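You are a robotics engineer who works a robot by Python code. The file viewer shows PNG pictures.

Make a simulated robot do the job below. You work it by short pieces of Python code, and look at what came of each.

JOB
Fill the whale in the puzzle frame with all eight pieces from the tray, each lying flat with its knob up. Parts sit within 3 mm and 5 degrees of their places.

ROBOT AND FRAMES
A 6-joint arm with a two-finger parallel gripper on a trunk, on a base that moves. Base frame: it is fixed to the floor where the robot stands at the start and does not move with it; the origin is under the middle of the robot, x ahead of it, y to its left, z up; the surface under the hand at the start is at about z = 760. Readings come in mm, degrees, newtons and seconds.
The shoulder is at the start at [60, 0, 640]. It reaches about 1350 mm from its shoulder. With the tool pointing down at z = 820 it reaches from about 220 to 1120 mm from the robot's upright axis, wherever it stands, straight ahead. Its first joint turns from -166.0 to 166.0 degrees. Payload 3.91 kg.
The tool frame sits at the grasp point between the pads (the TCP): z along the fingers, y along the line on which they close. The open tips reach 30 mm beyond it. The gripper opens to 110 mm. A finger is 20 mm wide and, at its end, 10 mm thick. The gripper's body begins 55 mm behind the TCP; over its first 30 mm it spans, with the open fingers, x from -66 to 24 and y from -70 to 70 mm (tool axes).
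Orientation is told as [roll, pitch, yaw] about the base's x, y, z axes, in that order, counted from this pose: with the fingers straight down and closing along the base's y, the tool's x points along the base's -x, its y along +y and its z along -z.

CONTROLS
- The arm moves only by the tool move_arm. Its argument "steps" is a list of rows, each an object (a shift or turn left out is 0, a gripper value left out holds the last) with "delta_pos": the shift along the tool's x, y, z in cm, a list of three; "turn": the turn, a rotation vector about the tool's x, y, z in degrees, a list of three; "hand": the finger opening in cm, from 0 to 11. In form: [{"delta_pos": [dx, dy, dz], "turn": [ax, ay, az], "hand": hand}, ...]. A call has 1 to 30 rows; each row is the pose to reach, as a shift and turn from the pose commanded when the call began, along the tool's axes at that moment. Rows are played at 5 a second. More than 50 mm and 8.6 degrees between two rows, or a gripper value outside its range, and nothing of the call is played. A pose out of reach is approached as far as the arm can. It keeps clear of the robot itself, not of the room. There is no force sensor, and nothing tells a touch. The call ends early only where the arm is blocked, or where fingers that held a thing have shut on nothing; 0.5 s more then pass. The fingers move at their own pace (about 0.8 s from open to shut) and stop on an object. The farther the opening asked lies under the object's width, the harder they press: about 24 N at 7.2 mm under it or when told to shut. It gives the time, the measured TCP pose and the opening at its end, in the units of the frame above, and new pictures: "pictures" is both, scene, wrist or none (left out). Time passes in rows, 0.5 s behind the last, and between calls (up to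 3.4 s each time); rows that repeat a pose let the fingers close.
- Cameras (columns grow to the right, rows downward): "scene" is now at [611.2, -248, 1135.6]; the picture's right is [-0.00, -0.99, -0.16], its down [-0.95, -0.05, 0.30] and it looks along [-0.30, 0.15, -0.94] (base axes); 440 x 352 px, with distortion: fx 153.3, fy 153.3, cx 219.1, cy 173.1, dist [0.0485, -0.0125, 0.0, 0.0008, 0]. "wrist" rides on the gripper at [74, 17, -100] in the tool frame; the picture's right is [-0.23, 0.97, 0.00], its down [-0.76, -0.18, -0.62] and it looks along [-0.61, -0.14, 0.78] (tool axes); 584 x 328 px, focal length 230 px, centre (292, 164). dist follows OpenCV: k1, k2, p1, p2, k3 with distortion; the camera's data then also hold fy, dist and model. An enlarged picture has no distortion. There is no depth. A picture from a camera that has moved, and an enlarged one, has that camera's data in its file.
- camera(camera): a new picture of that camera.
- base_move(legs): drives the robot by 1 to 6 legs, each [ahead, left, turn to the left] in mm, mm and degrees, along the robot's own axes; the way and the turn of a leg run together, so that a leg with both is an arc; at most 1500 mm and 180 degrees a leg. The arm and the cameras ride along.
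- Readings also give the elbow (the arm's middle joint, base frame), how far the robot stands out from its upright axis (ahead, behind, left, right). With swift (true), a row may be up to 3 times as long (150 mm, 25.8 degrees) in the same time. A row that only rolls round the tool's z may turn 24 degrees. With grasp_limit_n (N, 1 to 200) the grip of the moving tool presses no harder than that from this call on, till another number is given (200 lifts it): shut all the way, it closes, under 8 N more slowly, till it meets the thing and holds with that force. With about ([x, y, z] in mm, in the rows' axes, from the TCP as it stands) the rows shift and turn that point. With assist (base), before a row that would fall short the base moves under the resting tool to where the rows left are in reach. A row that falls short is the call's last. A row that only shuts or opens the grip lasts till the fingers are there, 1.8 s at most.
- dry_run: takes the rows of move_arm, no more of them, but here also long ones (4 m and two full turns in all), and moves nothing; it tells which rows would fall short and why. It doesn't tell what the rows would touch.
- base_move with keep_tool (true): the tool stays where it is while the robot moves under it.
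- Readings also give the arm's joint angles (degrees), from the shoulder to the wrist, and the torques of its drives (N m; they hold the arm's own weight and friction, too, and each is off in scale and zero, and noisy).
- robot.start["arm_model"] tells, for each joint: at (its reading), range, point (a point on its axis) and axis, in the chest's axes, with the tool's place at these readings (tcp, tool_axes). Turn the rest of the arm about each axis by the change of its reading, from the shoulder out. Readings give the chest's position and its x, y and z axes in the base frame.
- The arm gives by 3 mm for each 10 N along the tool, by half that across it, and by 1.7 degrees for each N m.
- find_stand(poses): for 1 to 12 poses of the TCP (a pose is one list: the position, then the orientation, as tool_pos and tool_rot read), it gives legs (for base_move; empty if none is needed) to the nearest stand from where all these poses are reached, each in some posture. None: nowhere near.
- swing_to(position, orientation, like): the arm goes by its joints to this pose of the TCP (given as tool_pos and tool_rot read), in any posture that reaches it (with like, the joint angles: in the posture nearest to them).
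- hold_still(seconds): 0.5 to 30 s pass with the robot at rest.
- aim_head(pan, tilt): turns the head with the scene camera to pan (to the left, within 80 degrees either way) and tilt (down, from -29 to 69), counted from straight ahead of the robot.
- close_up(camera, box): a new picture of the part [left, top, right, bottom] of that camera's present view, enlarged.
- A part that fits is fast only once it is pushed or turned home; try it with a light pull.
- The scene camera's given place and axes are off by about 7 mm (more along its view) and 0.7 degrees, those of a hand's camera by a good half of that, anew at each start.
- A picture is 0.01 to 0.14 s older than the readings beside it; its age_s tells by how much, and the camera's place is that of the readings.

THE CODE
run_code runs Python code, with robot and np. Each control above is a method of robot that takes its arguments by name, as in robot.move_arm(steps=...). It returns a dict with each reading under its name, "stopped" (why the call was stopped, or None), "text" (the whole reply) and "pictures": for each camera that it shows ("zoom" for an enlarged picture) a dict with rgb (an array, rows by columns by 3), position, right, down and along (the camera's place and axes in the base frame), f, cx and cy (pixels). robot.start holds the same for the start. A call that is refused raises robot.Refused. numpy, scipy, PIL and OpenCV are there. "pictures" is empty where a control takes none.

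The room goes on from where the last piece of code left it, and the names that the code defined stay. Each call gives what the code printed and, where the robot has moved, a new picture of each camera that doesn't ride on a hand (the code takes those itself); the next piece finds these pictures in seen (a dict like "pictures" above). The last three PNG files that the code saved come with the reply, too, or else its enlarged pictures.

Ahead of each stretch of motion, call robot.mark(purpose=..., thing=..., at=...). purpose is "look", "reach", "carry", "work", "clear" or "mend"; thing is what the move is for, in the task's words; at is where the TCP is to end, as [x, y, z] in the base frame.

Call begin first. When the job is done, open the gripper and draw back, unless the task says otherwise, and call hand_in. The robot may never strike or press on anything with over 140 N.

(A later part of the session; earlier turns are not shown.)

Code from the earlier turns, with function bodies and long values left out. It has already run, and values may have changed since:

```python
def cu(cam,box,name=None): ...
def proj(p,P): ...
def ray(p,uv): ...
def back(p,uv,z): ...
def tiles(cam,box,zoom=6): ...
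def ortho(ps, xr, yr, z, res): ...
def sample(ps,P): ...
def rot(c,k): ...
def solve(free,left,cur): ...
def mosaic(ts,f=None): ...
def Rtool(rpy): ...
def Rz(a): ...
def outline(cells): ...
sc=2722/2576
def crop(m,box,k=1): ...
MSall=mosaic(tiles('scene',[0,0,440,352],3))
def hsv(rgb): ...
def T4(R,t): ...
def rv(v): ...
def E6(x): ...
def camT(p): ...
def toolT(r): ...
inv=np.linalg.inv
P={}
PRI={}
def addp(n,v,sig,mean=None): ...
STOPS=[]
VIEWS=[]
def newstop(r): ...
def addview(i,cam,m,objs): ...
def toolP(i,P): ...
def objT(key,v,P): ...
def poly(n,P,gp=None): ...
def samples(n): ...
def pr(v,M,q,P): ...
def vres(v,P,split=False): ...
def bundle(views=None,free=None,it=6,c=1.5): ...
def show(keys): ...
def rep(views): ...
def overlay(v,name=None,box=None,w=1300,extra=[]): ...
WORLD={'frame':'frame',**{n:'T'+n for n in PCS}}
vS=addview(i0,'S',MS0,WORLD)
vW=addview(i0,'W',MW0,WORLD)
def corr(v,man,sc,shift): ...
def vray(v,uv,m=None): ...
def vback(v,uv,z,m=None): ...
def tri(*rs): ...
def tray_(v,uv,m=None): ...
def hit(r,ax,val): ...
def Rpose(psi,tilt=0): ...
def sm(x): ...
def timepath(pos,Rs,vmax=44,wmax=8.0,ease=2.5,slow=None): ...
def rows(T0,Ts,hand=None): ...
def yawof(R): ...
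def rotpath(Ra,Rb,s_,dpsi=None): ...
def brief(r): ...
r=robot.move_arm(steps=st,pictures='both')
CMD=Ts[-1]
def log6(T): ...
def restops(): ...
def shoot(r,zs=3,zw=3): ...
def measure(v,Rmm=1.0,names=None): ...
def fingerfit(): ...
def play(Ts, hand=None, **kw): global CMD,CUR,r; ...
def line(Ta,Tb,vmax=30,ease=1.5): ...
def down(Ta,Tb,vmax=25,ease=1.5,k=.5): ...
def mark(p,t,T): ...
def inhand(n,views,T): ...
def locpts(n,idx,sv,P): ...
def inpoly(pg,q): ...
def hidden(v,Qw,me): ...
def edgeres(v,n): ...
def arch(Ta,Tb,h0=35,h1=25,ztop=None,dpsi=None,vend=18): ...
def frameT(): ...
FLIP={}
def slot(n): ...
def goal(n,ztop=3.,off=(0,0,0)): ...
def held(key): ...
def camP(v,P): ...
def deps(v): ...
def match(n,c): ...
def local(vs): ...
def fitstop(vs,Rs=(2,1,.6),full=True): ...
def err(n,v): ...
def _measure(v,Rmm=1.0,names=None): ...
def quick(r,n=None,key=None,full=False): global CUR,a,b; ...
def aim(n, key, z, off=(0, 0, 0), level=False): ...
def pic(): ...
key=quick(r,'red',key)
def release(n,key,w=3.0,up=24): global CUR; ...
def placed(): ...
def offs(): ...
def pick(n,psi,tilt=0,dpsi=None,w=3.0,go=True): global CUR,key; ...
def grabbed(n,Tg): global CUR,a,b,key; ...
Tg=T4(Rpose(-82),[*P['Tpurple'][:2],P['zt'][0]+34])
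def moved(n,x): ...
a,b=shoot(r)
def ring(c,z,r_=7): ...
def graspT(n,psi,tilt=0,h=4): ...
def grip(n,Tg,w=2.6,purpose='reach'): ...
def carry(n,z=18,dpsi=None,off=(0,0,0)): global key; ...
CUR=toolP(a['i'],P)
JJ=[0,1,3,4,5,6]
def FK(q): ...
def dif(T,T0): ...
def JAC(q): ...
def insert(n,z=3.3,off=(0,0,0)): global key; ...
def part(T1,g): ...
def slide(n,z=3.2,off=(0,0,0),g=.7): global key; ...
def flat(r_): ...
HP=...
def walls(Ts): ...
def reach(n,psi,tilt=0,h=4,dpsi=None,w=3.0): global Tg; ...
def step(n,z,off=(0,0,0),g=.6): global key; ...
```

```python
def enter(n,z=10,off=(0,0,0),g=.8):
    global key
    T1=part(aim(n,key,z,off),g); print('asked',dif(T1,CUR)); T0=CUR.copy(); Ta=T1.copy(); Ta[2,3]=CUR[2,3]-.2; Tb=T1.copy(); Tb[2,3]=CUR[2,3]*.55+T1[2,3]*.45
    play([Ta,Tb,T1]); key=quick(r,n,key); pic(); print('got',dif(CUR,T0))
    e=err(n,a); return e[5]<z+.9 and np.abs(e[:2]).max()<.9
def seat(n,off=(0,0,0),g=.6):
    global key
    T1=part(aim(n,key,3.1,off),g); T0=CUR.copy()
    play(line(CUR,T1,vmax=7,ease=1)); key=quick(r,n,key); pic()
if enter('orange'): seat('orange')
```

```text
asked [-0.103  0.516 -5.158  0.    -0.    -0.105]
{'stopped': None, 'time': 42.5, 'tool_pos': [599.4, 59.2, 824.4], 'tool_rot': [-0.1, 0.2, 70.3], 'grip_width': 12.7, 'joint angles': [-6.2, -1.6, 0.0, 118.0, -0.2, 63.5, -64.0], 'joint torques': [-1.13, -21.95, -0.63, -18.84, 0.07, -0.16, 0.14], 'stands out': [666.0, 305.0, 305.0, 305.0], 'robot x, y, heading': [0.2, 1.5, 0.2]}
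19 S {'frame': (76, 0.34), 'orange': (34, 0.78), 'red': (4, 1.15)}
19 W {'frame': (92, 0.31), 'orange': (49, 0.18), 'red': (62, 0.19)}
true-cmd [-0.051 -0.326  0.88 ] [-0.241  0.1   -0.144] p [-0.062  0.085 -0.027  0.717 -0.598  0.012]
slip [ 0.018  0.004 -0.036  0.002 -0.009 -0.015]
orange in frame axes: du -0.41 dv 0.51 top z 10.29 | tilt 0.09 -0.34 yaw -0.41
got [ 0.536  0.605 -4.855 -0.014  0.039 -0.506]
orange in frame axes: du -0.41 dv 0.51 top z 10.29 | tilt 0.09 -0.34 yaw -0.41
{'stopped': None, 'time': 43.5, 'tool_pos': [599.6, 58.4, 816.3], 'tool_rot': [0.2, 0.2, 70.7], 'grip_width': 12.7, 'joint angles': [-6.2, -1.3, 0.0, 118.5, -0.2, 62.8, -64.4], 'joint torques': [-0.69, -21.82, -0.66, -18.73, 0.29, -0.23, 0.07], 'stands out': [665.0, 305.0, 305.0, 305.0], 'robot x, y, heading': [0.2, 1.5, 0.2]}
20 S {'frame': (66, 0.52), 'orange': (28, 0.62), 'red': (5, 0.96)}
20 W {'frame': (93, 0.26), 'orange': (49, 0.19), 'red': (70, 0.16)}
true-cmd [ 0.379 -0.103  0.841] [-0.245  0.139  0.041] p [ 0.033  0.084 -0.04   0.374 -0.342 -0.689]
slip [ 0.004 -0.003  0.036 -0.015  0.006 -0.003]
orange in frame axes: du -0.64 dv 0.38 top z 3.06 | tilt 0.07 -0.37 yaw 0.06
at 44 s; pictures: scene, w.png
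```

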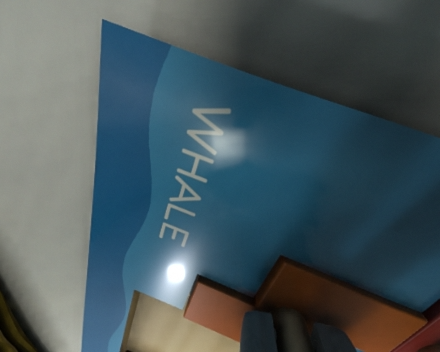

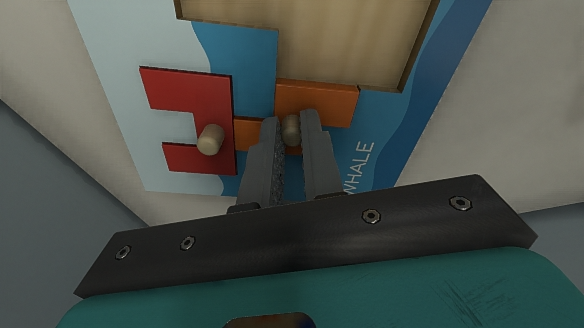

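```python
release('orange',key)
for psi in (100,110,120,130):
    for tl in (0,10,14,18): print(psi,tl,walls([graspT('yellow',psi,tl,5.5)]))
```

```text
{'stopped': None, 'time': 45.0, 'tool_pos': [599.1, 58.8, 842.5], 'tool_rot': [0.2, 0.2, 70.8], 'grip_width': 29.6, 'joint angles': [-6.3, -2.2, 0.0, 116.8, -0.2, 65.5, -64.4], 'joint torques': [-0.96, -20.64, -0.5, -19.24, 0.12, -0.03, 0.14], 'stands out': [665.0, 305.0, 305.0, 305.0], 'robot x, y, heading': [0.2, 1.5, 0.2]}
21 S {'frame': (110, 0.32), 'orange': (44, 0.96), 'purple': (21, 0.8), 'red': (25, 1.03)}
21 W {'frame': (96, 0.2), 'orange': (48, 0.27), 'red': (63, 0.4)}
true-cmd [-0.543  1.115  1.207] [-0.237  0.211  0.07 ] p [-0.006  0.075 -0.012  0.085  0.184 -0.043]
orange [-0.53  0.35  0.15]; purple [ 0.33 -0.01 -0.21]; red [ 0.23 -0.    0.1 ]; zp [2.95]
100 0 far wall -9, left wall 411, lowest 826
100 10 far wall 4, left wall 373, lowest 805
100 14 far wall 6, left wall 359, lowest 796
100 18 far wall 9, left wall 346, lowest 788
110 0 far wall -9, left wall 416, lowest 826
110 10 far wall 7, left wall 381, lowest 805
110 14 far wall 11, left wall 369, lowest 796
110 18 far wall 14, left wall 357, lowest 788
120 0 far wall -14, left wall 424, lowest 826
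120 10 far wall -0, left wall 394, lowest 805
120 14 far wall 6, left wall 383, lowest 796
120 18 far wall 13, left wall 373, lowest 788
130 0 far wall -25, left wall 436, lowest 826
130 10 far wall -8, left wall 411, lowest 805
130 14 far wall -1, left wall 402, lowest 796
130 18 far wall 7, left wall 394, lowest 788
at 45 s; pictures: scene, w.png
```

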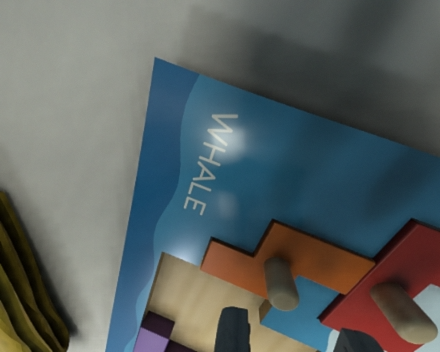

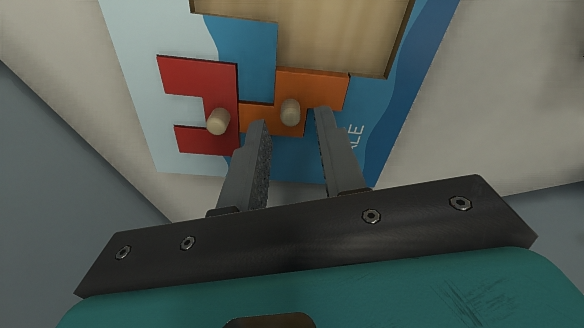

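```python
HP[(HP[:,0]==100)&(HP[:,2]==-80),2]=-95
FLIP['yellow']=-180
def reach(n,psi,tilt=0,h=4,dpsi=None,w=3.0,vend=10):
    global Tg
    Tg=graspT(n,psi,tilt,h); Tc=Tg.copy(); Tc[2,3]+=26; Tc[:3,3]+=offs()-[-.4,-.2,1.]
    Ts=arch(CUR,Tc,h0=1,h1=3,dpsi=dpsi,vend=vend,ztop=max(CUR[2,3],Tc[2,3])+22); txt=robot.dry_run(steps=rows(CUR,Ts))['text']
    print(len(Ts),walls(Ts),txt); assert 'every row' in txt and float(walls(Ts).split()[2][:-1])>9
    mark('reach',n+' piece',Tg)
    play(Ts,w); moved(n,P['T'+n]); PRI['T'+n][1][:]=[.6,.6,1]
    quick(r,full=True); print('knob in tool',(inv(CUR)@objT('T'+n,a,P))[:3,3],P['T'+n]-PRI['T'+n][0]); overlay(b,'w.png',w=800)
    Tg=graspT(n,psi,tilt,h); print('to go',dif(Tg,CUR))
reach('yellow',112,14,5.5,vend=5)
```

```text
15 far wall 12, left wall 81, lowest 823 every row is in reach
{'stopped': None, 'time': 49.1, 'tool_pos': [651.3, -290.0, 837.1], 'tool_rot': [-0.4, 13.7, 111.7], 'grip_width': 29.6, 'joint angles': [23.2, 5.5, 0.0, 109.2, -11.5, 55.5, -129.2], 'joint torques': [-1.01, -29.15, -0.76, -19.09, -0.19, -0.12, 0.14], 'stands out': [707.0, 305.0, 305.0, 361.0], 'robot x, y, heading': [0.2, 1.5, 0.2]}
22 S {'yellow': (83, 0.39), 'teal': (95, 0.38), 'blue': (74, 0.34)}
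22 W {'yellow': (46, 0.32), 'teal': (77, 0.66), 'blue': (19, 1.28)}
true-cmd [-1.041  0.059  1.361] [-0.081 -0.06  -0.057] p [-0.052  0.169 -0.07   0.372  0.012  0.216]
knob in tool [-7.41  -0.35  60.987] [ 0.072  0.265 -0.053]
to go [  0.713   0.007 -26.362  -0.157   0.271   0.127]
at 49 s; pictures: scene, w.png
```

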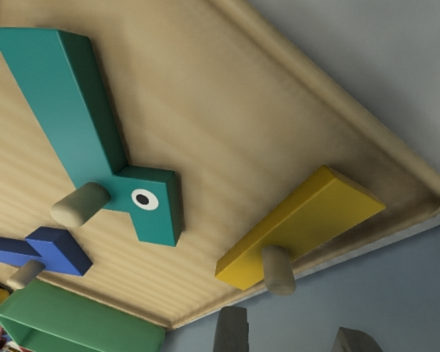

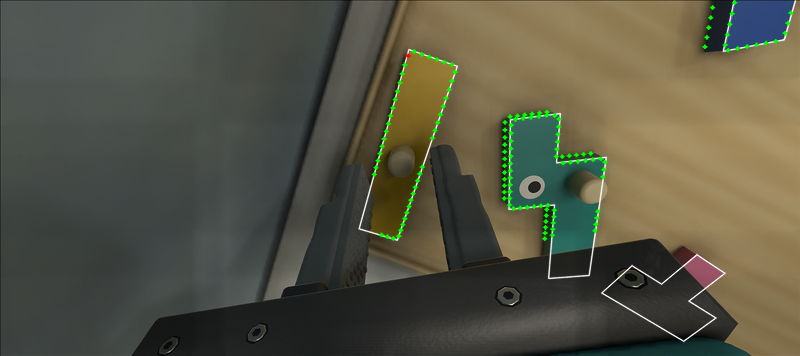

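```python
def carry(n,z=18,dpsi=None,off=(0,0,0)):
    global key
    Th=goal(n,z,off)@inv(held(key)); Tc=Th.copy(); Tc[:3,3]+=offs()-[-.3,0,.7]
    Ts=arch(CUR,Tc,h0=32,h1=16,dpsi=dpsi,vend=8); txt=robot.dry_run(steps=rows(CUR,Ts))['text']
    print(len(Ts),walls(Ts),Th[:3,3],yawof(Th),txt); assert 'every row' in txt and float(walls(Ts).split()[2][:-1])>8
    mark('carry',n+' piece',goal(n)@inv(held(key)))
    play(Ts); key=quick(r,n,key); overlay(b,'w.png',w=900)
Tg[:3,3]+=Rz(112)@[-1.0,0,0]
grip('yellow',Tg)
```

```text
4 far wall 11, left wall 372, lowest 796
{'stopped': None, 'time': 51.5, 'tool_pos': [652.8, -290.9, 810.9], 'tool_rot': [-0.2, 13.9, 112.1], 'grip_width': 12.9, 'joint angles': [23.2, 6.5, 0.0, 110.9, -12.1, 52.9, -128.8], 'joint torques': [0.31, -29.01, -0.75, -17.29, -0.05, 0.12, 0.09], 'stands out': [708.0, 305.0, 305.0, 361.0], 'robot x, y, heading': [0.2, 1.5, 0.2]}
23 S {'yellow': (55, 0.47), 'teal': (69, 0.4), 'blue': (31, 0.47)}
23 W {'yellow': (29, 0.36), 'teal': (65, 0.42), 'blue': (9, 1.53)}
true-cmd [-1.024  0.451  1.734] in hand [ 0.509 -0.046 -0.14   0.192  0.326 -0.217]
at 52 s; pictures: scene, w.png
```

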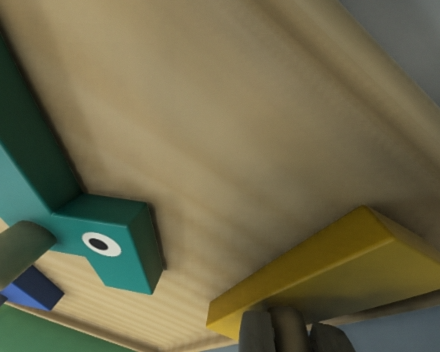

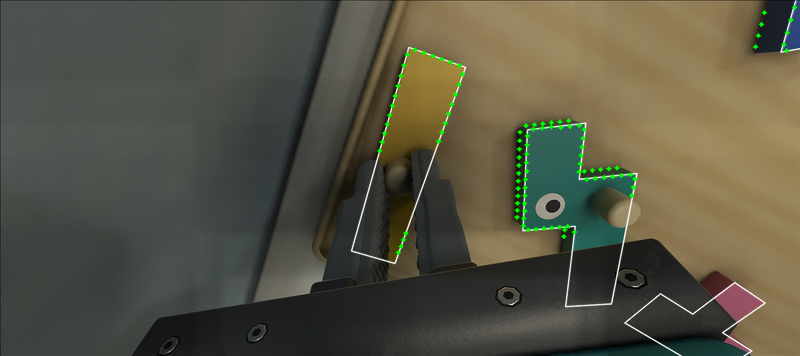

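```python
carry('yellow',19,dpsi=-120,off=(-.4,0,0))
for v in (a,b): edgeres(v,'yellow')
```

```text
20 far wall 11, left wall 240, lowest 801 [543.203 -42.209 833.868] -8.267169425329874 every row is in reach
{'stopped': None, 'time': 56.1, 'tool_pos': [543.4, -41.2, 834.2], 'tool_rot': [0.6, 14.1, -8.2], 'grip_width': 12.9, 'joint angles': [5.5, -2.5, 0.0, 118.6, 1.3, 77.8, 2.3], 'joint torques': [-0.44, -20.75, -0.58, -18.32, -0.02, 0.13, 0.04], 'stands out': [686.0, 305.0, 305.0, 305.0], 'robot x, y, heading': [0.2, 1.5, 0.2]}
24 S {'frame': (108, 0.5), 'yellow': (49, 0.89), 'orange': (37, 0.58), 'purple': (9, 0.43), 'red': (16, 0.24)}
24 W {'frame': (109, 0.36), 'yellow': (29, 0.45), 'orange': (35, 0.32), 'teal': (61, 0.33), 'pink': (71, 0.71), 'purple': (28, 0.08)}
true-cmd [0.196 0.442 0.533] [0.124 0.052 0.091] p [-0.012 -0.022  0.067 -0.128 -0.616  0.231]
slip [ 0.311 -0.018  0.069 -0.113 -0.031  0.27 ]
yellow in frame axes: du -1.07 dv -0.04 top z 19.15 | tilt -0.44 -0.34 yaw -0.03
24 S yellow 0,-1@0.5 cr 0.11(14); 1,0@2.0 sil 0.22(5); 0,-1@0.5 bot 0.08(24); -1,0@2.0 bot 0.05(6)
24 W yellow 0,-1@0.5 sil -0.04(12); 1,0@2.0 sil 0.01(6); 0,1@0.5 sil 0.00(11)
at 56 s; pictures: scene, w.png
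```

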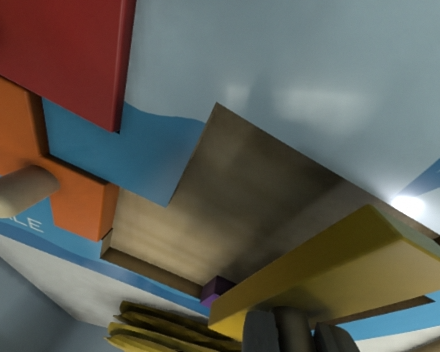

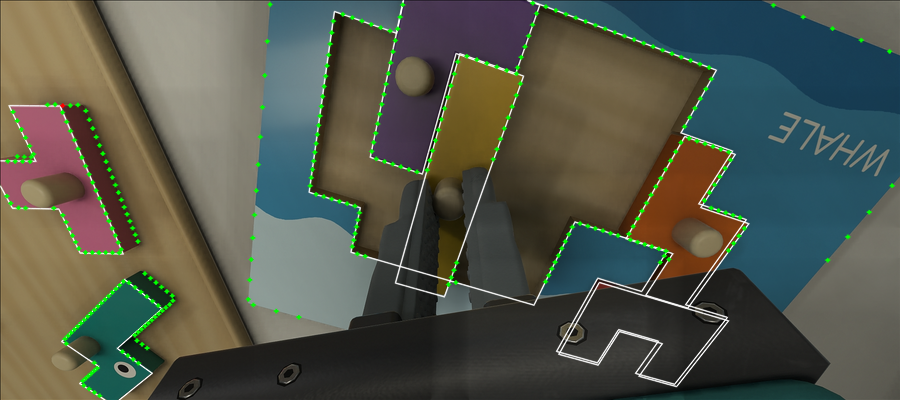

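```python
step('yellow',15.9,(.1,0,0),g=.45)
```

```text
asked [-0.276 -0.423 -3.247 -0.    -0.     0.015]
{'stopped': None, 'time': 56.8, 'tool_pos': [543.3, -43.2, 831.0], 'tool_rot': [0.7, 14.1, -8.2], 'grip_width': 12.9, 'joint angles': [5.6, -2.4, 0.0, 118.9, 1.3, 77.4, 2.2], 'joint torques': [-1.11, -20.29, -0.58, -18.47, 0.02, 0.12, 0.16], 'stands out': [686.0, 305.0, 305.0, 305.0], 'robot x, y, heading': [0.2, 1.5, 0.2]}
25 S {'frame': (110, 0.48), 'yellow': (50, 0.61), 'orange': (36, 0.75), 'purple': (8, 0.54), 'red': (15, 0.64)}
25 W {'frame': (104, 0.43), 'yellow': (29, 0.66), 'orange': (33, 0.22), 'teal': (60, 0.34), 'pink': (69, 0.87), 'purple': (26, 0.09)}
true-cmd [ 0.168 -0.062  0.454] [0.127 0.042 0.091] p [ 0.03  -0.047  0.011 -0.081  0.529  0.377]
slip [ 0.218  0.015 -0.037  0.025 -0.021 -0.006]
yellow in frame axes: du -0.18 dv 0.28 top z 15.81 | tilt -0.42 -0.55 yaw -0.06
got [-0.304 -0.927 -3.326  0.003 -0.01   0.015]
at 57 s; pictures: scene, w.png
```

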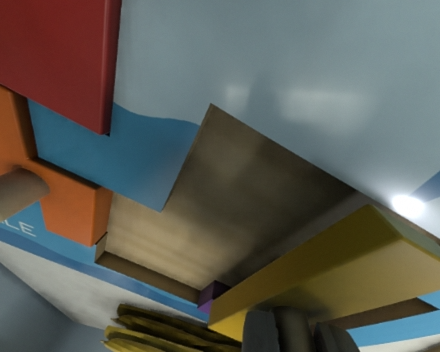

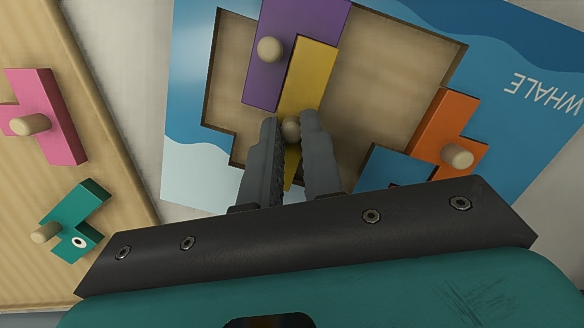

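```python
if enter('yellow',off=(-.05,0,0),g=.4): seat('yellow',off=(.1,0,0),g=.4)
```

```text
asked [-0.079  0.041 -5.814  0.     0.     0.022]
{'stopped': None, 'time': 57.9, 'tool_pos': [543.1, -41.7, 825.5], 'tool_rot': [0.6, 14.1, -8.2], 'grip_width': 12.9, 'joint angles': [5.5, -2.2, 0.0, 119.3, 1.3, 76.9, 2.3], 'joint torques': [-0.12, -20.85, -0.71, -18.44, 0.08, 0.1, 0.08], 'stands out': [685.0, 305.0, 305.0, 305.0], 'robot x, y, heading': [0.2, 1.5, 0.2]}
26 S {'frame': (107, 0.44), 'yellow': (52, 0.49), 'orange': (33, 0.74), 'purple': (7, 0.8), 'red': (12, 0.42)}
26 W {'frame': (100, 0.45), 'yellow': (29, 0.53), 'orange': (32, 0.23), 'teal': (59, 0.38), 'pink': (61, 0.92), 'purple': (25, 0.11)}
true-cmd [-0.026  0.54   1.171] [0.121 0.062 0.078] p [-0.022 -0.026  0.007  0.365  0.218  0.064]
slip [-0.043 -0.058  0.06  -0.001 -0.014 -0.075]
yellow in frame axes: du -0.52 dv -0.34 top z 10.64 | tilt -0.49 -0.53 yaw 0.01
got [-0.273  0.644 -5.097 -0.006  0.02   0.009]
yellow in frame axes: du -0.52 dv -0.34 top z 10.64 | tilt -0.49 -0.53 yaw 0.01
{'stopped': None, 'time': 58.8, 'tool_pos': [542.6, -41.5, 818.8], 'tool_rot': [0.6, 14.1, -8.2], 'grip_width': 12.9, 'joint angles': [5.5, -1.9, 0.0, 119.8, 1.3, 76.0, 2.3], 'joint torques': [-0.96, -19.11, -0.59, -18.12, -0.01, 0.04, 0.14], 'stands out': [685.0, 305.0, 305.0, 305.0], 'robot x, y, heading': [0.2, 1.5, 0.2]}
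27 S {'frame': (86, 0.47), 'yellow': (47, 0.32), 'orange': (28, 0.88), 'purple': (14, 1.18), 'red': (10, 0.04)}
27 W {'frame': (96, 0.42), 'yellow': (29, 0.46), 'orange': (28, 0.34), 'teal': (58, 0.32), 'pink': (54, 0.94), 'purple': (24, 0.16)}
true-cmd [-0.524  0.85   1.403] [0.1   0.075 0.074] p [ 0.011 -0.014  0.008  0.403 -0.278  0.237]
slip [ 0.01   0.019 -0.019  0.023 -0.019 -0.082]
yellow in frame axes: du -0.24 dv -0.78 top z 3.25 | tilt -0.47 -0.56 yaw -0.02
at 59 s; pictures: scene, w.png
```

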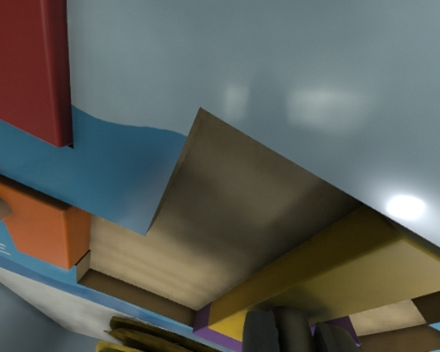

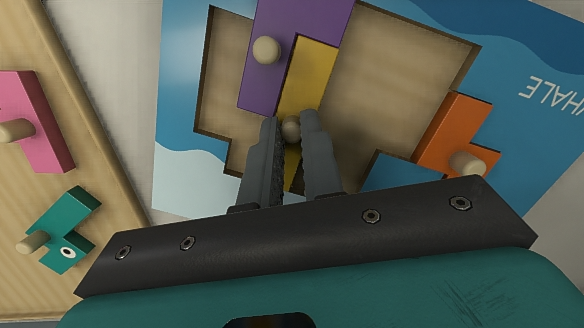

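```python
release('yellow',key)
```

```text
{'stopped': None, 'time': 60.7, 'tool_pos': [543.8, -41.5, 841.4], 'tool_rot': [0.6, 14.1, -8.2], 'grip_width': 29.6, 'joint angles': [5.5, -2.7, 0.0, 118.1, 1.3, 78.6, 2.4], 'joint torques': [-0.62, -19.71, -0.65, -18.68, 0.03, 0.19, 0.11], 'stands out': [686.0, 305.0, 305.0, 305.0], 'robot x, y, heading': [0.2, 1.5, 0.2]}
28 S {'frame': (138, 0.18), 'yellow': (50, 0.53), 'orange': (46, 0.34), 'purple': (28, 0.77), 'red': (19, 0.21)}
28 W {'frame': (103, 0.14), 'yellow': (45, 0.31), 'orange': (37, 0.16), 'teal': (63, 0.2), 'pink': (75, 0.46), 'purple': (28, 1.19)}
true-cmd [0.461 0.869 0.432] [0.035 0.104 0.057] p [ 0.051  0.013  0.037  0.467 -0.083 -0.072]
yellow [-0.58  0.01 -0.12]; orange [-0.54  0.32  0.04]; purple [ 0.26 -0.01 -0.16]; red [0.23 0.02 0.11]; zp [2.946]
at 61 s; pictures: scene, w.png
```

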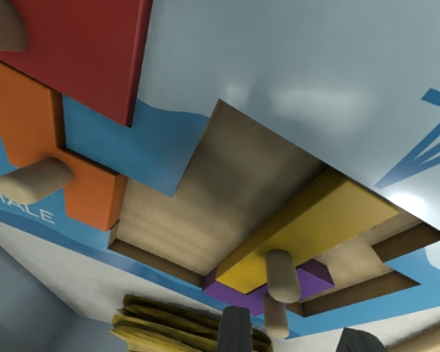

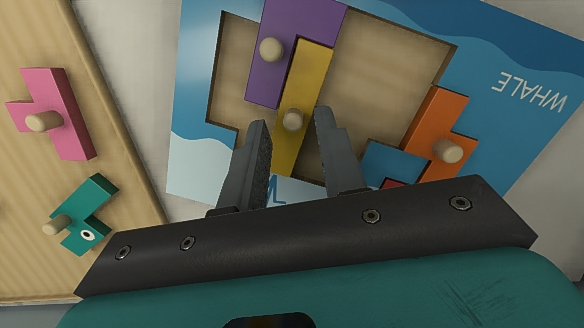

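```python
def rekey(vs=()):
    for n,k in list(WORLD.items()):
        if k[0]=='P':
            k2='P'+n+'_%d_%d'%(len(STOPS),len(P)); addp(k2,P[k],[.25,.25,.25]); WORLD[n]=k2
            for v in vs: v['objs'][n]=k2
rekey((a,b)); fitstop((a,b),(.8,.6),full=False); placed(); CUR=toolP(a['i'],P)
def release(n,key,w=3.0,up=24):
    global CUR
    e=log6(inv(frameT())@CUR@held(key)); x=slot(n)
    T1=CUR.copy(); T1[2,3]+=up
    mark('clear',n+' piece',T1)
    Ts=[CUR.copy()]+line(CUR,T1,vmax=24,ease=1)
    play(Ts,w); rekey()
    WORLD[n]='P'+n; addp('P'+n,[e[3],e[4],x[2]],[2,2,2])
    quick(r,full=True); placed(); pic()
reach('teal',5)
```

```text
28 S {'frame': (138, 0.19), 'yellow': (50, 0.53), 'orange': (46, 0.33), 'purple': (28, 0.39), 'red': (19, 0.2)}
28 W {'frame': (103, 0.18), 'yellow': (45, 0.33), 'orange': (37, 0.16), 'teal': (63, 0.21), 'pink': (75, 0.44), 'purple': (28, 0.11)}
yellow [-0.58  0.   -0.12]; orange [-0.56  0.32  0.05]; purple [ 0.23 -0.22  0.03]; red [0.31 0.06 0.15]; zp [2.946]
11 far wall 34, left wall 242, lowest 831 every row is in reach
{'stopped': None, 'time': 63.4, 'tool_pos': [554.5, -301.0, 835.7], 'tool_rot': [-0.2, -0.1, 5.1], 'grip_width': 29.6, 'joint angles': [31.3, 1.2, 0.0, 113.6, -0.1, 64.8, -36.4], 'joint torques': [-0.95, -24.82, -0.64, -18.72, -0.01, -0.23, 0.12], 'stands out': [673.0, 305.0, 305.0, 367.0], 'robot x, y, heading': [0.2, 1.5, 0.2]}
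29 S {'frame': (24, 0.35), 'teal': (91, 0.51), 'pink': (56, 0.46), 'blue': (15, 0.81)}
29 W {'frame': (19, 0.34), 'teal': (69, 0.27), 'pink': (10, 3.2), 'blue': (53, 0.41)}
true-cmd [-0.512 -1.208  1.606] [-0.179  0.066  0.108] p [ 0.024  0.074  0.013  0.299  0.236 -0.442]
knob in tool [-0.116  1.291 60.622] [-0.067  0.063  0.004]
to go [  0.045   1.07  -26.626   0.213   0.041  -0.053]
at 63 s; pictures: scene, w.png
```

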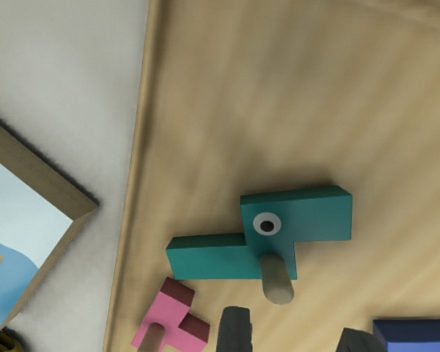

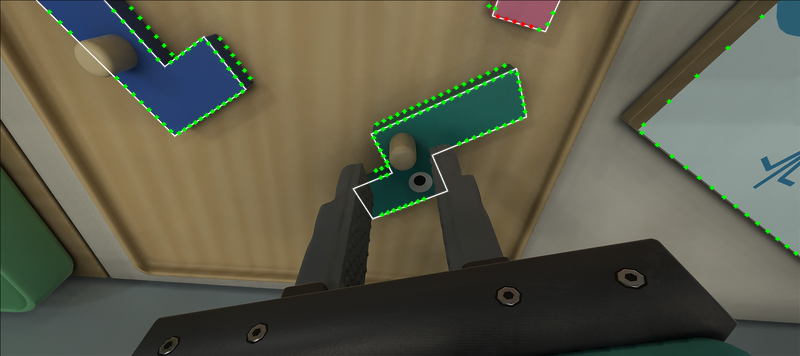

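```python
def take(n,z=19,dpsi=None,off=(0,0,0)):
    grip(n,part(Tg,.6))
    assert 11<r['grip_width']<14.5 and np.abs(P[key]).max()<3
    carry(n,z,dpsi,off)
take('teal')
```

```text
4 far wall 35, left wall 483, lowest 825
{'stopped': None, 'time': 65.4, 'tool_pos': [554.9, -299.3, 809.4], 'tool_rot': [-0.1, 0.1, 5.0], 'grip_width': 12.7, 'joint angles': [31.2, 2.2, 0.0, 115.5, -0.1, 62.1, -36.2], 'joint torques': [-0.04, -25.14, -0.62, -17.76, 0.23, -0.15, 0.06], 'stands out': [674.0, 305.0, 305.0, 366.0], 'robot x, y, heading': [0.2, 1.5, 0.2]}
30 S {'frame': (4, 0.12), 'teal': (82, 0.66), 'pink': (12, 0.95)}
30 W {'frame': (14, 0.3), 'teal': (47, 0.22), 'pink': (11, 1.29), 'blue': (52, 0.55)}
true-cmd [ 0.136 -0.209  1.181] in hand [ 0.478  0.102  0.072  0.691 -0.207  0.365]
12 far wall 34, left wall 249, lowest 828 [514.466 -89.844 832.61 ] 40.08228139985514 every row is in reach
{'stopped': None, 'time': 68.4, 'tool_pos': [513.9, -90.3, 833.0], 'tool_rot': [-0.4, 0.0, 40.2], 'grip_width': 12.7, 'joint angles': [11.1, -9.8, 0.0, 125.1, -0.3, 64.2, -51.0], 'joint torques': [-0.91, -13.29, -0.74, -19.1, 0.03, -0.18, 0.19], 'stands out': [621.0, 305.0, 305.0, 305.0], 'robot x, y, heading': [0.2, 1.5, 0.2]}
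31 S {'frame': (44, 0.16), 'yellow': (55, 0.15), 'teal': (71, 0.97), 'purple': (44, 0.3)}
31 W {'frame': (60, 0.19), 'yellow': (23, 0.25), 'teal': (53, 0.17), 'purple': (36, 0.17)}
true-cmd [-1.006 -0.002  1.081] [-0.058 -0.209  0.116] p [ 0.002  0.015  0.047  0.11   0.15  -0.591]
slip [-0.16  -0.125 -0.038 -0.1   -0.035  0.082]
teal in frame axes: du 0.27 dv -0.52 top z 19.46 | tilt 0.35 0.18 yaw -0.04
at 68 s; pictures: scene, w.png
```

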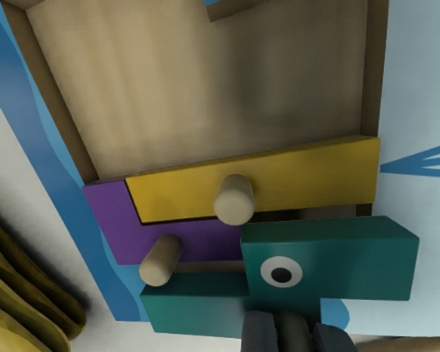

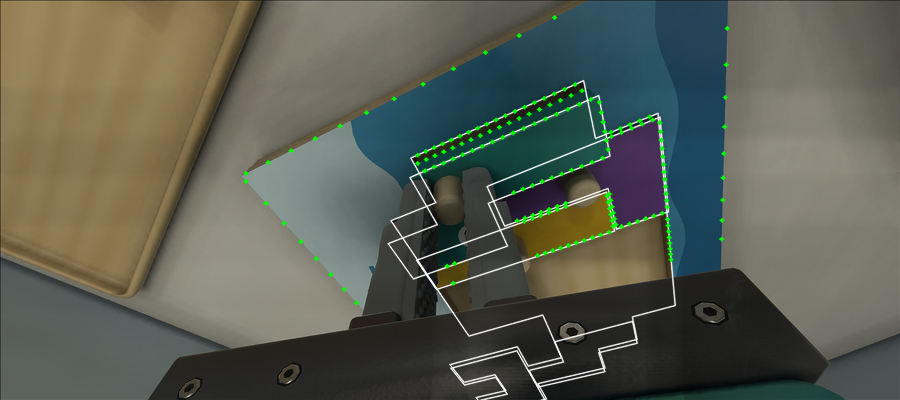

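```python
step('teal',15.9,(.05,0,0),g=.35)
```

```text
asked [ 0.171 -0.048 -3.563 -0.    -0.     0.014]
{'stopped': None, 'time': 69.1, 'tool_pos': [513.7, -89.7, 829.6], 'tool_rot': [-0.5, -0.1, 40.0], 'grip_width': 12.7, 'joint angles': [11.0, -9.6, 0.0, 125.4, -0.3, 63.8, -50.9], 'joint torques': [-1.02, -13.04, -0.77, -18.88, 0.06, -0.19, 0.13], 'stands out': [622.0, 305.0, 305.0, 305.0], 'robot x, y, heading': [0.2, 1.5, 0.2]}
32 S {'frame': (40, 0.15), 'yellow': (55, 0.13), 'teal': (65, 0.83), 'purple': (44, 0.31)}
32 W {'frame': (59, 0.17), 'yellow': (23, 0.24), 'teal': (53, 0.23), 'purple': (35, 0.13)}
true-cmd [-0.947  0.997  1.405] [-0.058 -0.2    0.089] p [-0.03   0.092 -0.026 -0.132 -0.001  0.199]
slip [-0.118 -0.034  0.01  -0.004  0.032 -0.002]
teal in frame axes: du -0.64 dv -0.94 top z 16.22 | tilt 0.37 0.06 yaw -0.04
got [ 0.23   0.95  -3.239 -0.     0.008 -0.013]
at 69 s; pictures: scene, w.png
```

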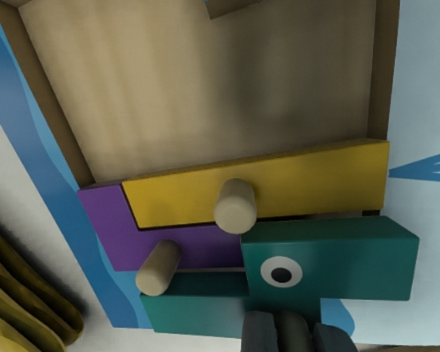

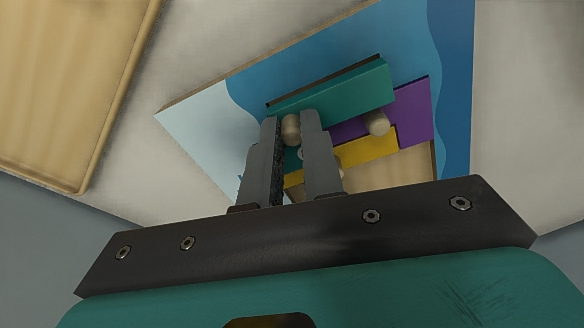

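```python
def jt(i0=3):
    for i in range(i0,len(STOPS)):
        S_=STOPS[i]; q=np.array(S_['r']['joint angles'])[JJ]; J=JAC(q)
        if toolP(i,P)[1,3]<-150: continue
        e=np.linalg.solve(J,dif(toolP(i,P),S_['cmd'])); f=lambda x:' '.join('%5.2f'%a for a in x)
        d=dif(S_['cmd'],STOPS[i-1]['cmd'])
        print(i,'err',f(e),'| cmd',f(np.linalg.solve(J,d)) if np.linalg.norm(d)<60 else ' '*35,'| act',f(np.linalg.solve(J,dif(toolP(i,P),toolP(i-1,P)))) if np.linalg.norm(d)<60 else ' '*35,'| tq',f(np.array(S_['r']['joint torques'])[JJ][[0,3]]))
jt()
```

```text
3 err -0.04 -0.02 -0.01 -0.01  0.03  0.09 | cmd                                     | act                                     | tq -0.06 -0.09
4 err -0.05  0.01 -0.03 -0.02  0.05 -0.04 | cmd  0.04  0.06  0.27  0.00 -0.33  0.07 | act  0.03  0.09  0.25 -0.01 -0.31 -0.06 | tq -0.51  0.00
5 err -0.03  0.00 -0.06 -0.01  0.08 -0.23 | cmd -0.00  0.34  0.70  0.00 -1.05  0.16 | act  0.01  0.33  0.68  0.02 -1.02 -0.04 | tq -0.62 -0.09
6 err -0.04  0.04 -0.02 -0.06  0.04  0.31 | cmd  0.00 -0.79 -1.76 -0.01  2.55  0.01 | act -0.01 -0.75 -1.73 -0.06  2.51  0.55 | tq -0.48  0.00
10 err -0.09 -0.08 -0.01 -0.08 -0.14  0.17 | cmd                                     | act                                     | tq -1.22  0.10
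11 err -0.06 -0.20  0.08 -0.09 -0.08  0.39 | cmd -0.16  0.05  0.47  0.00 -0.52 -0.03 | act -0.14 -0.08  0.55 -0.01 -0.46  0.19 | tq -0.68  0.20
12 err -0.14 -0.12  0.04 -0.10 -0.09  0.17 | cmd -0.04  0.57  0.60  0.00 -1.17 -0.16 | act -0.12  0.65  0.56 -0.01 -1.18 -0.39 | tq -0.11  0.22
13 err -0.06 -0.14  0.06 -0.07 -0.05  0.20 | cmd  0.05 -0.07  0.06 -0.00  0.02  0.25 | act  0.13 -0.09  0.08  0.03  0.05  0.28 | tq  0.11 -0.08
14 err -0.25 -0.08  0.07 -0.03 -0.03  0.45 | cmd  0.00 -0.87 -1.94 -0.00  2.80 -0.00 | act -0.18 -0.81 -1.92  0.03  2.82  0.25 | tq -0.99  0.02
17 err -0.07 -0.14  0.02 -0.16  0.14 -0.04 | cmd                                     | act                                     | tq -0.04  0.03
18 err -0.05 -0.08  0.02 -0.17  0.12 -0.09 | cmd -0.07  0.18  0.26 -0.00 -0.43  0.14 | act -0.06  0.24  0.25 -0.02 -0.45  0.08 | tq -0.58  0.13
19 err -0.06 -0.01 -0.08 -0.19  0.20  0.32 | cmd -0.06  0.19  0.38 -0.00 -0.57  0.16 | act -0.06  0.25  0.28 -0.01 -0.49  0.58 | tq -1.13  0.07
20 err -0.08  0.04 -0.14 -0.19  0.24  0.14 | cmd -0.01  0.24  0.55 -0.00 -0.80 -0.24 | act -0.03  0.30  0.50  0.00 -0.76 -0.42 | tq -0.69  0.29
21 err -0.18 -0.01 -0.13 -0.20  0.35  0.21 | cmd  0.00 -0.82 -1.80  0.00  2.62 -0.01 | act -0.10 -0.87 -1.79 -0.01  2.74  0.07 | tq -0.96  0.12
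24 err -0.03  0.02 -0.09  0.08  0.14 -0.10 | cmd                                     | act                                     | tq -0.44 -0.02
25 err  0.03  0.03 -0.08  0.07  0.13 -0.16 | cmd  0.05  0.10  0.26 -0.01 -0.36 -0.07 | act  0.10  0.10  0.27 -0.02 -0.37 -0.12 | tq -1.11  0.02
26 err -0.03 -0.02 -0.11  0.08  0.22 -0.08 | cmd -0.01  0.22  0.43 -0.00 -0.64 -0.03 | act -0.07  0.17  0.40  0.01 -0.56  0.04 | tq -0.12  0.08
27 err -0.07 -0.08 -0.07  0.07  0.24 -0.03 | cmd  0.03  0.31  0.53 -0.00 -0.84 -0.04 | act -0.01  0.25  0.57 -0.02 -0.82  0.01 | tq -0.96 -0.01
28 err -0.09  0.06 -0.10  0.03  0.14  0.02 | cmd  0.00 -0.86 -1.79 -0.01  2.64  0.06 | act -0.02 -0.72 -1.81 -0.05  2.55  0.11 | tq -0.62  0.03
31 err  0.02 -0.22  0.08 -0.02 -0.08 -0.13 | cmd                                     | act                                     | tq -0.91  0.03
32 err -0.11 -0.24  0.06 -0.02 -0.03  0.03 | cmd  0.00  0.15  0.26 -0.00 -0.41 -0.01 | act -0.13  0.13  0.24 -0.01 -0.36  0.14 | tq -1.02  0.06
at 69 s; pictures: none, as the robot has not moved
```

```python
def neutral():
    xs=[toolP(i,P)[:3,3]-S_['cmd'][:3,3] for i,S_ in enumerate(STOPS) if i and np.linalg.norm(dif(S_['cmd'],CMD)[[0,1,3,4,5]])<8]
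    return (np.sum(xs,0)+np.array([-.4,.5,.9])*1.0)/(len(xs)+1.0)
def aimn(n,z,off=(0,0,0),rho=(.5,.85,.5)):
    T=aim(n,key,z,off); d=dif(T,CUR)
    return T4(rv(d[3:]*.6)@CUR[:3,:3],T[:3,3]+(offs()-neutral())*rho)
def enter(n,z=10.3,off=(0,0,0)):
    global key
    T1=aimn(n,z,off); print('asked',dif(T1,CUR)); T0=CUR.copy(); Ta=T1.copy(); Ta[2,3]=CUR[2,3]-.4; Tb=T1.copy(); Tb[2,3]=CUR[2,3]*.55+T1[2,3]*.45
    play([Ta,Tb,T1]); key=quick(r,n,key); pic(); print('got',dif(CUR,T0))
    e=err(n,a); return e[5]<z+.9 and np.abs(e[:2]).max()<.9
def seat(n,off=(0,0,0),z=3.0):
    global key
    play(line(CUR,aimn(n,z,off),vmax=7,ease=1)); key=quick(r,n,key); pic()
if enter('teal',off=(.05,0,0)): seat('teal',(.2,0,0))
```

```text
asked [ 0.174 -0.668 -5.781  0.     0.     0.026]
{'stopped': None, 'time': 70.0, 'tool_pos': [514.3, -90.7, 822.1], 'tool_rot': [-0.5, -0.1, 40.0], 'grip_width': 12.7, 'joint angles': [11.2, -9.3, 0.0, 125.8, -0.3, 63.1, -51.1], 'joint torques': [-0.1, -14.08, -0.69, -18.86, 0.08, -0.2, 0.07], 'stands out': [622.0, 305.0, 305.0, 305.0], 'robot x, y, heading': [0.2, 1.5, 0.2]}
33 S {'frame': (36, 0.2), 'yellow': (54, 0.22), 'teal': (50, 0.56), 'purple': (43, 0.56)}
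33 W {'frame': (52, 0.21), 'yellow': (25, 0.29), 'teal': (35, 0.14), 'purple': (37, 0.17)}
true-cmd [-0.693 -0.008  0.728] [-0.048 -0.229  0.067] p [-0.028  0.067 -0.023 -0.278 -0.343 -0.361]
slip [ 0.088 -0.013  0.021 -0.018  0.007 -0.014]
teal in frame axes: du 0.38 dv 0.43 top z 9.75 | tilt 0.40 0.17 yaw -0.02
got [ 0.428 -1.673 -6.458  0.01  -0.029  0.005]
teal in frame axes: du 0.38 dv 0.43 top z 9.75 | tilt 0.40 0.17 yaw -0.02
{'stopped': None, 'time': 70.8, 'tool_pos': [514.2, -89.9, 816.3], 'tool_rot': [-0.4, 0.0, 40.1], 'grip_width': 12.7, 'joint angles': [11.2, -9.1, 0.0, 126.3, -0.3, 62.4, -51.1], 'joint torques': [-0.24, -13.23, -0.48, -18.78, 0.14, -0.19, 0.13], 'stands out': [622.0, 305.0, 305.0, 305.0], 'robot x, y, heading': [0.2, 1.5, 0.2]}
34 S {'frame': (22, 0.18), 'yellow': (54, 0.27), 'teal': (47, 0.84), 'purple': (45, 0.71)}
34 W {'frame': (54, 0.21), 'yellow': (24, 0.22), 'teal': (35, 0.12), 'purple': (47, 0.18)}
true-cmd [-0.909  0.08   1.047] [-0.032 -0.233  0.05 ] p [ 0.045  0.     0.023  0.273 -0.492 -0.336]
slip [ 0.075  0.089 -0.034 -0.178  0.007  0.025]
teal in frame axes: du 0.50 dv -0.25 top z 3.20 | tilt 0.31 0.26 yaw -0.06
at 71 s; pictures: scene, w.png
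```

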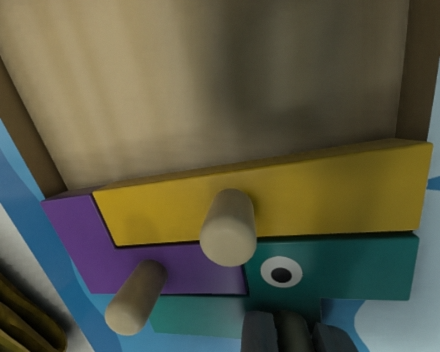

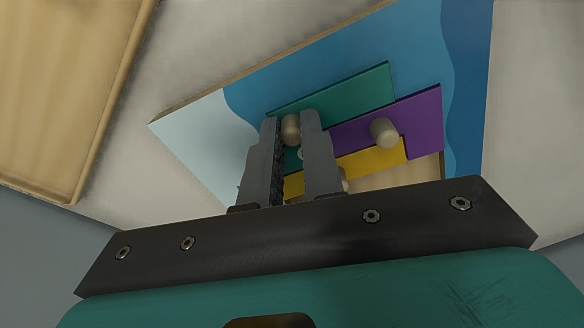

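```python
release('teal',key)
v22=[v for v in VIEWS if v['i']==22][0]
for z_ in (790,810,830,850):
    print(z_,vback(vS,(1160,622),z_,MSall)[:2],vback(vS,(1290,440),z_,MSall)[:2],'W',vback(vW,(105*sc,560*sc),z_)[:2],vback(vW,(0*sc,320*sc),z_)[:2],vback(vW,(130*sc,720*sc),z_)[:2])
crop(v22['m'],(0,700,500,944),2).save('a.png')
```

```text
{'stopped': None, 'time': 72.7, 'tool_pos': [513.3, -89.8, 840.0], 'tool_rot': [-0.2, 0.2, 40.2], 'grip_width': 30.2, 'joint angles': [11.1, -10.0, 0.0, 124.5, -0.3, 65.2, -51.1], 'joint torques': [-0.41, -13.42, -0.59, -19.31, 0.11, -0.04, 0.08], 'stands out': [621.0, 305.0, 305.0, 305.0], 'robot x, y, heading': [0.2, 1.5, 0.2]}
35 S {'frame': (59, 0.12), 'yellow': (55, 0.19), 'teal': (58, 0.6), 'purple': (45, 0.4)}
35 W {'frame': (63, 0.19), 'yellow': (37, 0.36), 'teal': (48, 0.09), 'purple': (41, 0.2)}
true-cmd [-1.224  0.44   1.022] [-0.01  -0.122  0.076] p [ 0.03  -0.018  0.023  0.364 -0.231 -0.227]
yellow [-0.5  -0.07 -0.16]; orange [-0.56  0.32  0.05]; teal [ 0.6  -0.5   0.02]; purple [ 0.17 -0.22  0.01]; red [0.32 0.06 0.15]; zp [2.954]
790 [ 443.094 -535.856] [ 566.464 -566.308] W [ 569.908 -549.156] [ 497.031 -534.072] [ 625.35  -577.162]
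810 [ 453.151 -518.028] [ 569.004 -546.625] W [ 564.595 -534.677] [ 495.214 -520.317] [ 617.377 -561.339]
830 [ 463.208 -500.2  ] [ 571.543 -526.941] W [ 559.282 -520.199] [ 493.398 -506.562] [ 609.405 -545.517]
850 [ 473.265 -482.372] [ 574.083 -507.257] W [ 553.97 -505.72] [ 491.581 -492.807] [ 601.432 -529.695]
at 73 s; pictures: scene, w.png, a.png
```

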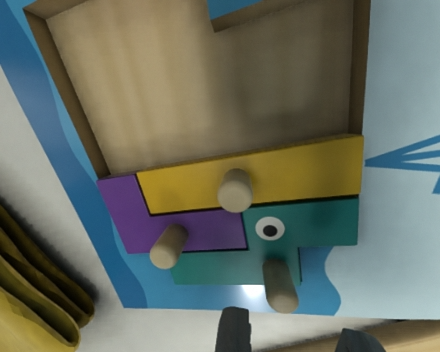

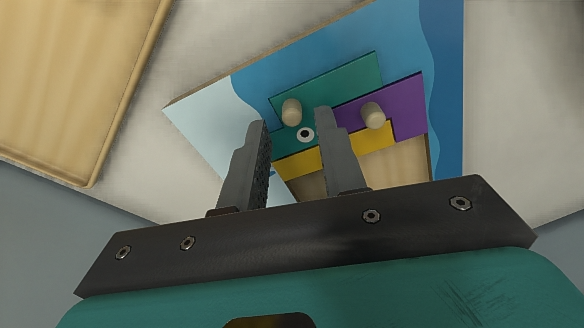

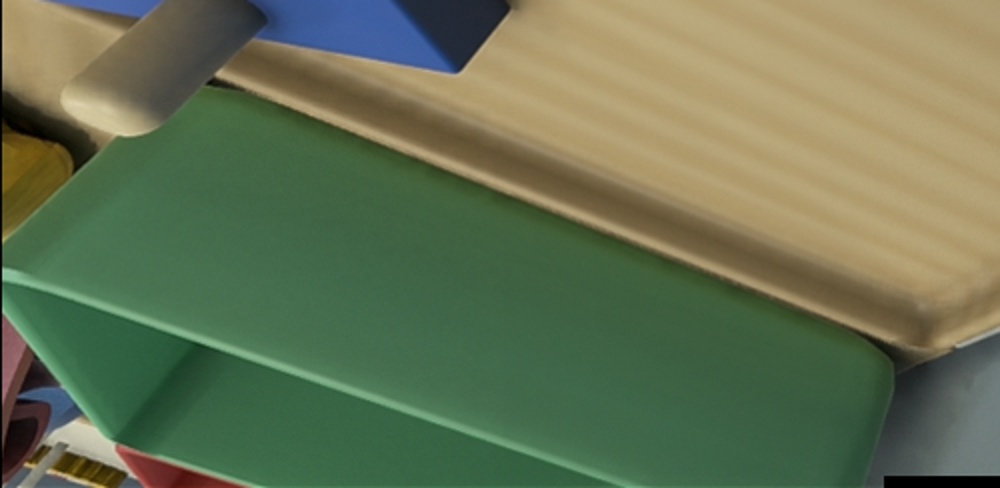

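```python
print(camP(v22,P)[:3,3],hit(vray(v22,(150,700+385/2)),1,-545))
reach('blue',58)
```

```text
[ 604.683 -225.745  830.602] [ 500.952 -545.     800.681]
12 far wall 114, left wall 251, lowest 851 every row is in reach
{'stopped': None, 'time': 76.0, 'tool_pos': [491.4, -419.7, 835.8], 'tool_rot': [0.1, -0.1, 57.7], 'grip_width': 30.2, 'joint angles': [44.3, 3.5, 0.0, 111.1, 0.2, 65.4, -102.2], 'joint torques': [-0.56, -26.98, -0.7, -18.99, 0.12, -0.09, 0.16], 'stands out': [578.0, 305.0, 305.0, 498.0], 'robot x, y, heading': [0.2, 1.5, 0.2]}
36 S {'green': (71, 0.49), 'pink': (23, 0.79), 'blue': (81, 0.44)}
36 W {'green': (15, 0.3), 'blue': (54, 0.48)}
true-cmd [-0.203  0.245  0.627] [ 0.157 -0.089 -0.031] p [ 0.003  0.021 -0.123  0.556 -0.025  0.144]
knob in tool [ 0.494 -0.366 59.613] [0.21  0.006 0.06 ]
to go [  0.013  -0.439 -25.614  -0.167  -0.033   0.107]
at 76 s; pictures: scene, w.png
```

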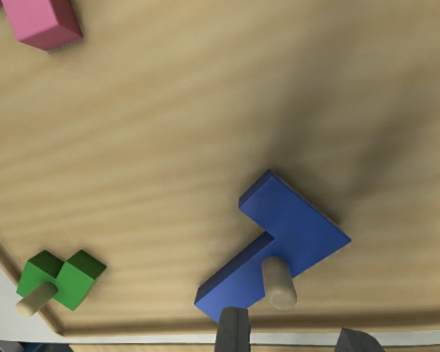

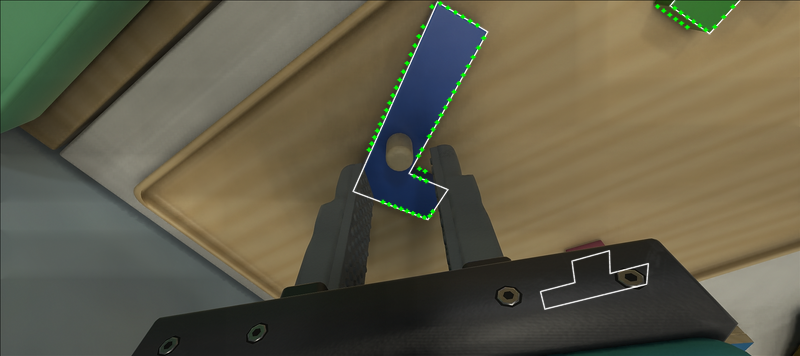

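```python
take('blue',18.5,off=(-.25,-.4,-.2))
```

```text
4 far wall 113, left wall 570, lowest 825
{'stopped': None, 'time': 78.3, 'tool_pos': [490.9, -420.0, 810.3], 'tool_rot': [0.0, 0.1, 57.7], 'grip_width': 12.8, 'joint angles': [44.3, 4.4, 0.0, 112.9, -0.1, 62.6, -102.1], 'joint torques': [-0.44, -27.74, -0.76, -18.85, 0.07, 0.01, 0.1], 'stands out': [578.0, 305.0, 305.0, 498.0], 'robot x, y, heading': [0.2, 1.5, 0.2]}
37 S {'green': (52, 0.26), 'blue': (72, 0.49)}
37 W {'green': (17, 0.11), 'blue': (35, 0.17)}
true-cmd [-0.474  0.084  0.952] in hand [-0.05   0.237  0.055  0.172  0.108  0.228]
16 far wall 89, left wall 222, lowest 829 [563.101 -28.354 832.174] -0.2745695581860059 every row is in reach
{'stopped': None, 'time': 82.6, 'tool_pos': [564.0, -26.8, 832.4], 'tool_rot': [-0.5, -0.3, -0.1], 'grip_width': 12.8, 'joint angles': [3.0, -5.7, 0.0, 121.3, -0.4, 63.9, -2.7], 'joint torques': [-0.18, -17.06, -0.79, -18.82, -0.03, -0.22, 0.05], 'stands out': [680.0, 305.0, 305.0, 305.0], 'robot x, y, heading': [0.2, 1.5, 0.2]}
38 S {'frame': (88, 0.18), 'orange': (38, 0.38), 'teal': (8, 0.68), 'blue': (60, 0.48), 'red': (35, 0.23)}
38 W {'frame': (71, 0.21), 'yellow': (42, 0.34), 'orange': (53, 0.23), 'teal': (33, 0.33), 'blue': (35, 0.36), 'purple': (12, 0.03), 'red': (16, 0.41), 'pink': (4, 0.11)}
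true-cmd [0.383 0.866 1.241] [-0.29  -0.33   0.007] p [ 0.009 -0.037  0.015  0.15  -0.188 -0.362]
slip [ 0.237 -0.239  0.017 -0.154  0.055  0.068]
blue in frame axes: du -1.53 dv -0.09 top z 19.11 | tilt 0.68 -0.20 yaw -0.02
at 83 s; pictures: scene, w.png
```

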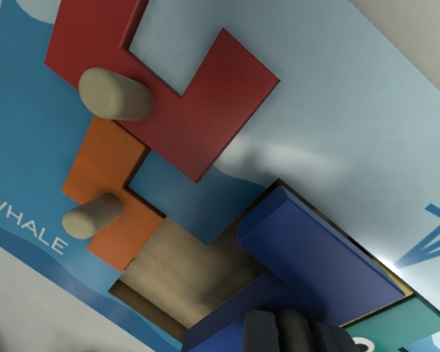

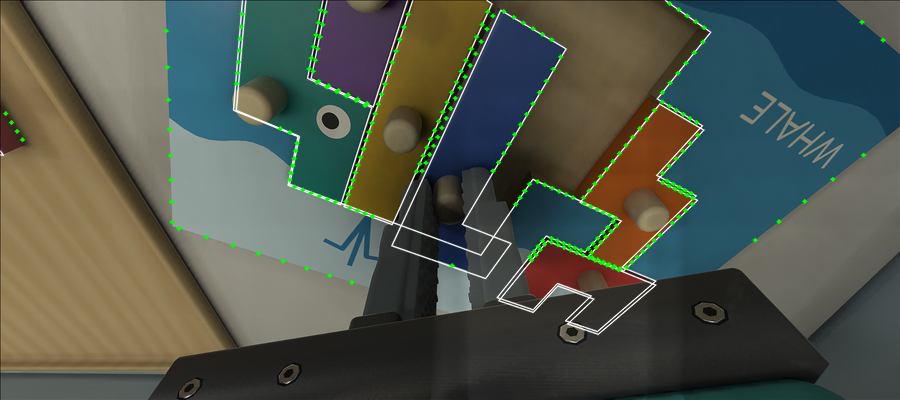

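```python
def guide(n,off,zg=12.7,z=10.):
    global key
    T1=aimn(n,z,off); print('asked',dif(T1,CUR)); T0=CUR.copy()
    Ta=CUR.copy(); Ta[2,3]=T1[2,3]+zg-z+.2; Tb=T1.copy(); Tb[2,3]+=zg-z
    play([Ta,Tb,T1]); rekey(); key=quick(r,n,key); pic(); print('got',dif(CUR,T0)); placed()
    e=err(n,a); return e[5]<z+1.0 and np.abs(e[:2]).max()<1.2
if guide('blue',(.1,-.35,-.1)): seat('blue',(.15,.15,0))
```

```text
asked [-1.085 -0.867 -9.026 -0.    -0.    -0.051]
{'stopped': None, 'time': 83.7, 'tool_pos': [563.0, -28.0, 823.4], 'tool_rot': [-0.5, -0.3, -0.1], 'grip_width': 12.8, 'joint angles': [3.1, -5.4, 0.0, 122.1, -0.4, 62.9, -2.9], 'joint torques': [0.0, -18.07, -0.5, -18.98, 0.05, -0.11, 0.05], 'stands out': [679.0, 305.0, 305.0, 305.0], 'robot x, y, heading': [0.2, 1.5, 0.2]}
39 S {'frame': (80, 0.16), 'orange': (39, 0.5), 'teal': (7, 0.97), 'blue': (50, 0.54), 'red': (29, 0.2)}
39 W {'frame': (71, 0.2), 'yellow': (39, 0.31), 'orange': (42, 0.48), 'teal': (34, 0.21), 'blue': (19, 0.54), 'purple': (13, 0.04), 'red': (12, 0.59)}
true-cmd [0.39  0.586 0.482] [-0.306 -0.329  0.064] p [-0.01   0.02   0.004  0.138 -0.207  0.643]
slip [ 0.009  0.132  0.104 -0.117 -0.    -0.119]
blue in frame axes: du -0.07 dv -0.21 top z 9.21 | tilt 0.69 -0.08 yaw 0.10
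got [-1.078 -1.147 -9.785 -0.017  0.002  0.006]
yellow [-0.11 -0.06 -0.09]; orange [-0.59  0.3   0.14]; teal [ 0.57 -0.51 -0.03]; purple [ 0.08 -0.24  0.01]; red [ 0.15  0.14 -0.04]; zp [2.953]
blue in frame axes: du -0.07 dv -0.21 top z 9.21 | tilt 0.69 -0.08 yaw 0.10
{'stopped': None, 'time': 84.5, 'tool_pos': [562.4, -28.8, 818.2], 'tool_rot': [-0.3, -0.2, -0.1], 'grip_width': 12.8, 'joint angles': [3.2, -5.2, 0.0, 122.6, -0.4, 62.2, -2.9], 'joint torques': [-0.32, -16.97, -0.47, -18.23, 0.05, -0.07, 0.08], 'stands out': [679.0, 305.0, 305.0, 305.0], 'robot x, y, heading': [0.2, 1.5, 0.2]}
40 S {'frame': (70, 0.2), 'yellow': (4, 0.71), 'orange': (39, 0.45), 'blue': (56, 0.72), 'red': (25, 0.41)}
40 W {'frame': (70, 0.2), 'yellow': (36, 0.16), 'orange': (38, 0.52), 'teal': (35, 0.23), 'blue': (19, 0.24), 'purple': (13, 0.02), 'red': (9, 0.57)}
true-cmd [-0.266  0.684  0.75 ] [-0.248 -0.28   0.118] p [ 0.035 -0.046 -0.004  0.201  0.021  0.342]
slip [-0.573  0.385 -0.201  0.221  0.062  0.098]
blue in frame axes: du 0.64 dv -0.38 top z 3.17 | tilt 0.05 0.32 yaw -0.11
at 84 s; pictures: scene, w.png
```

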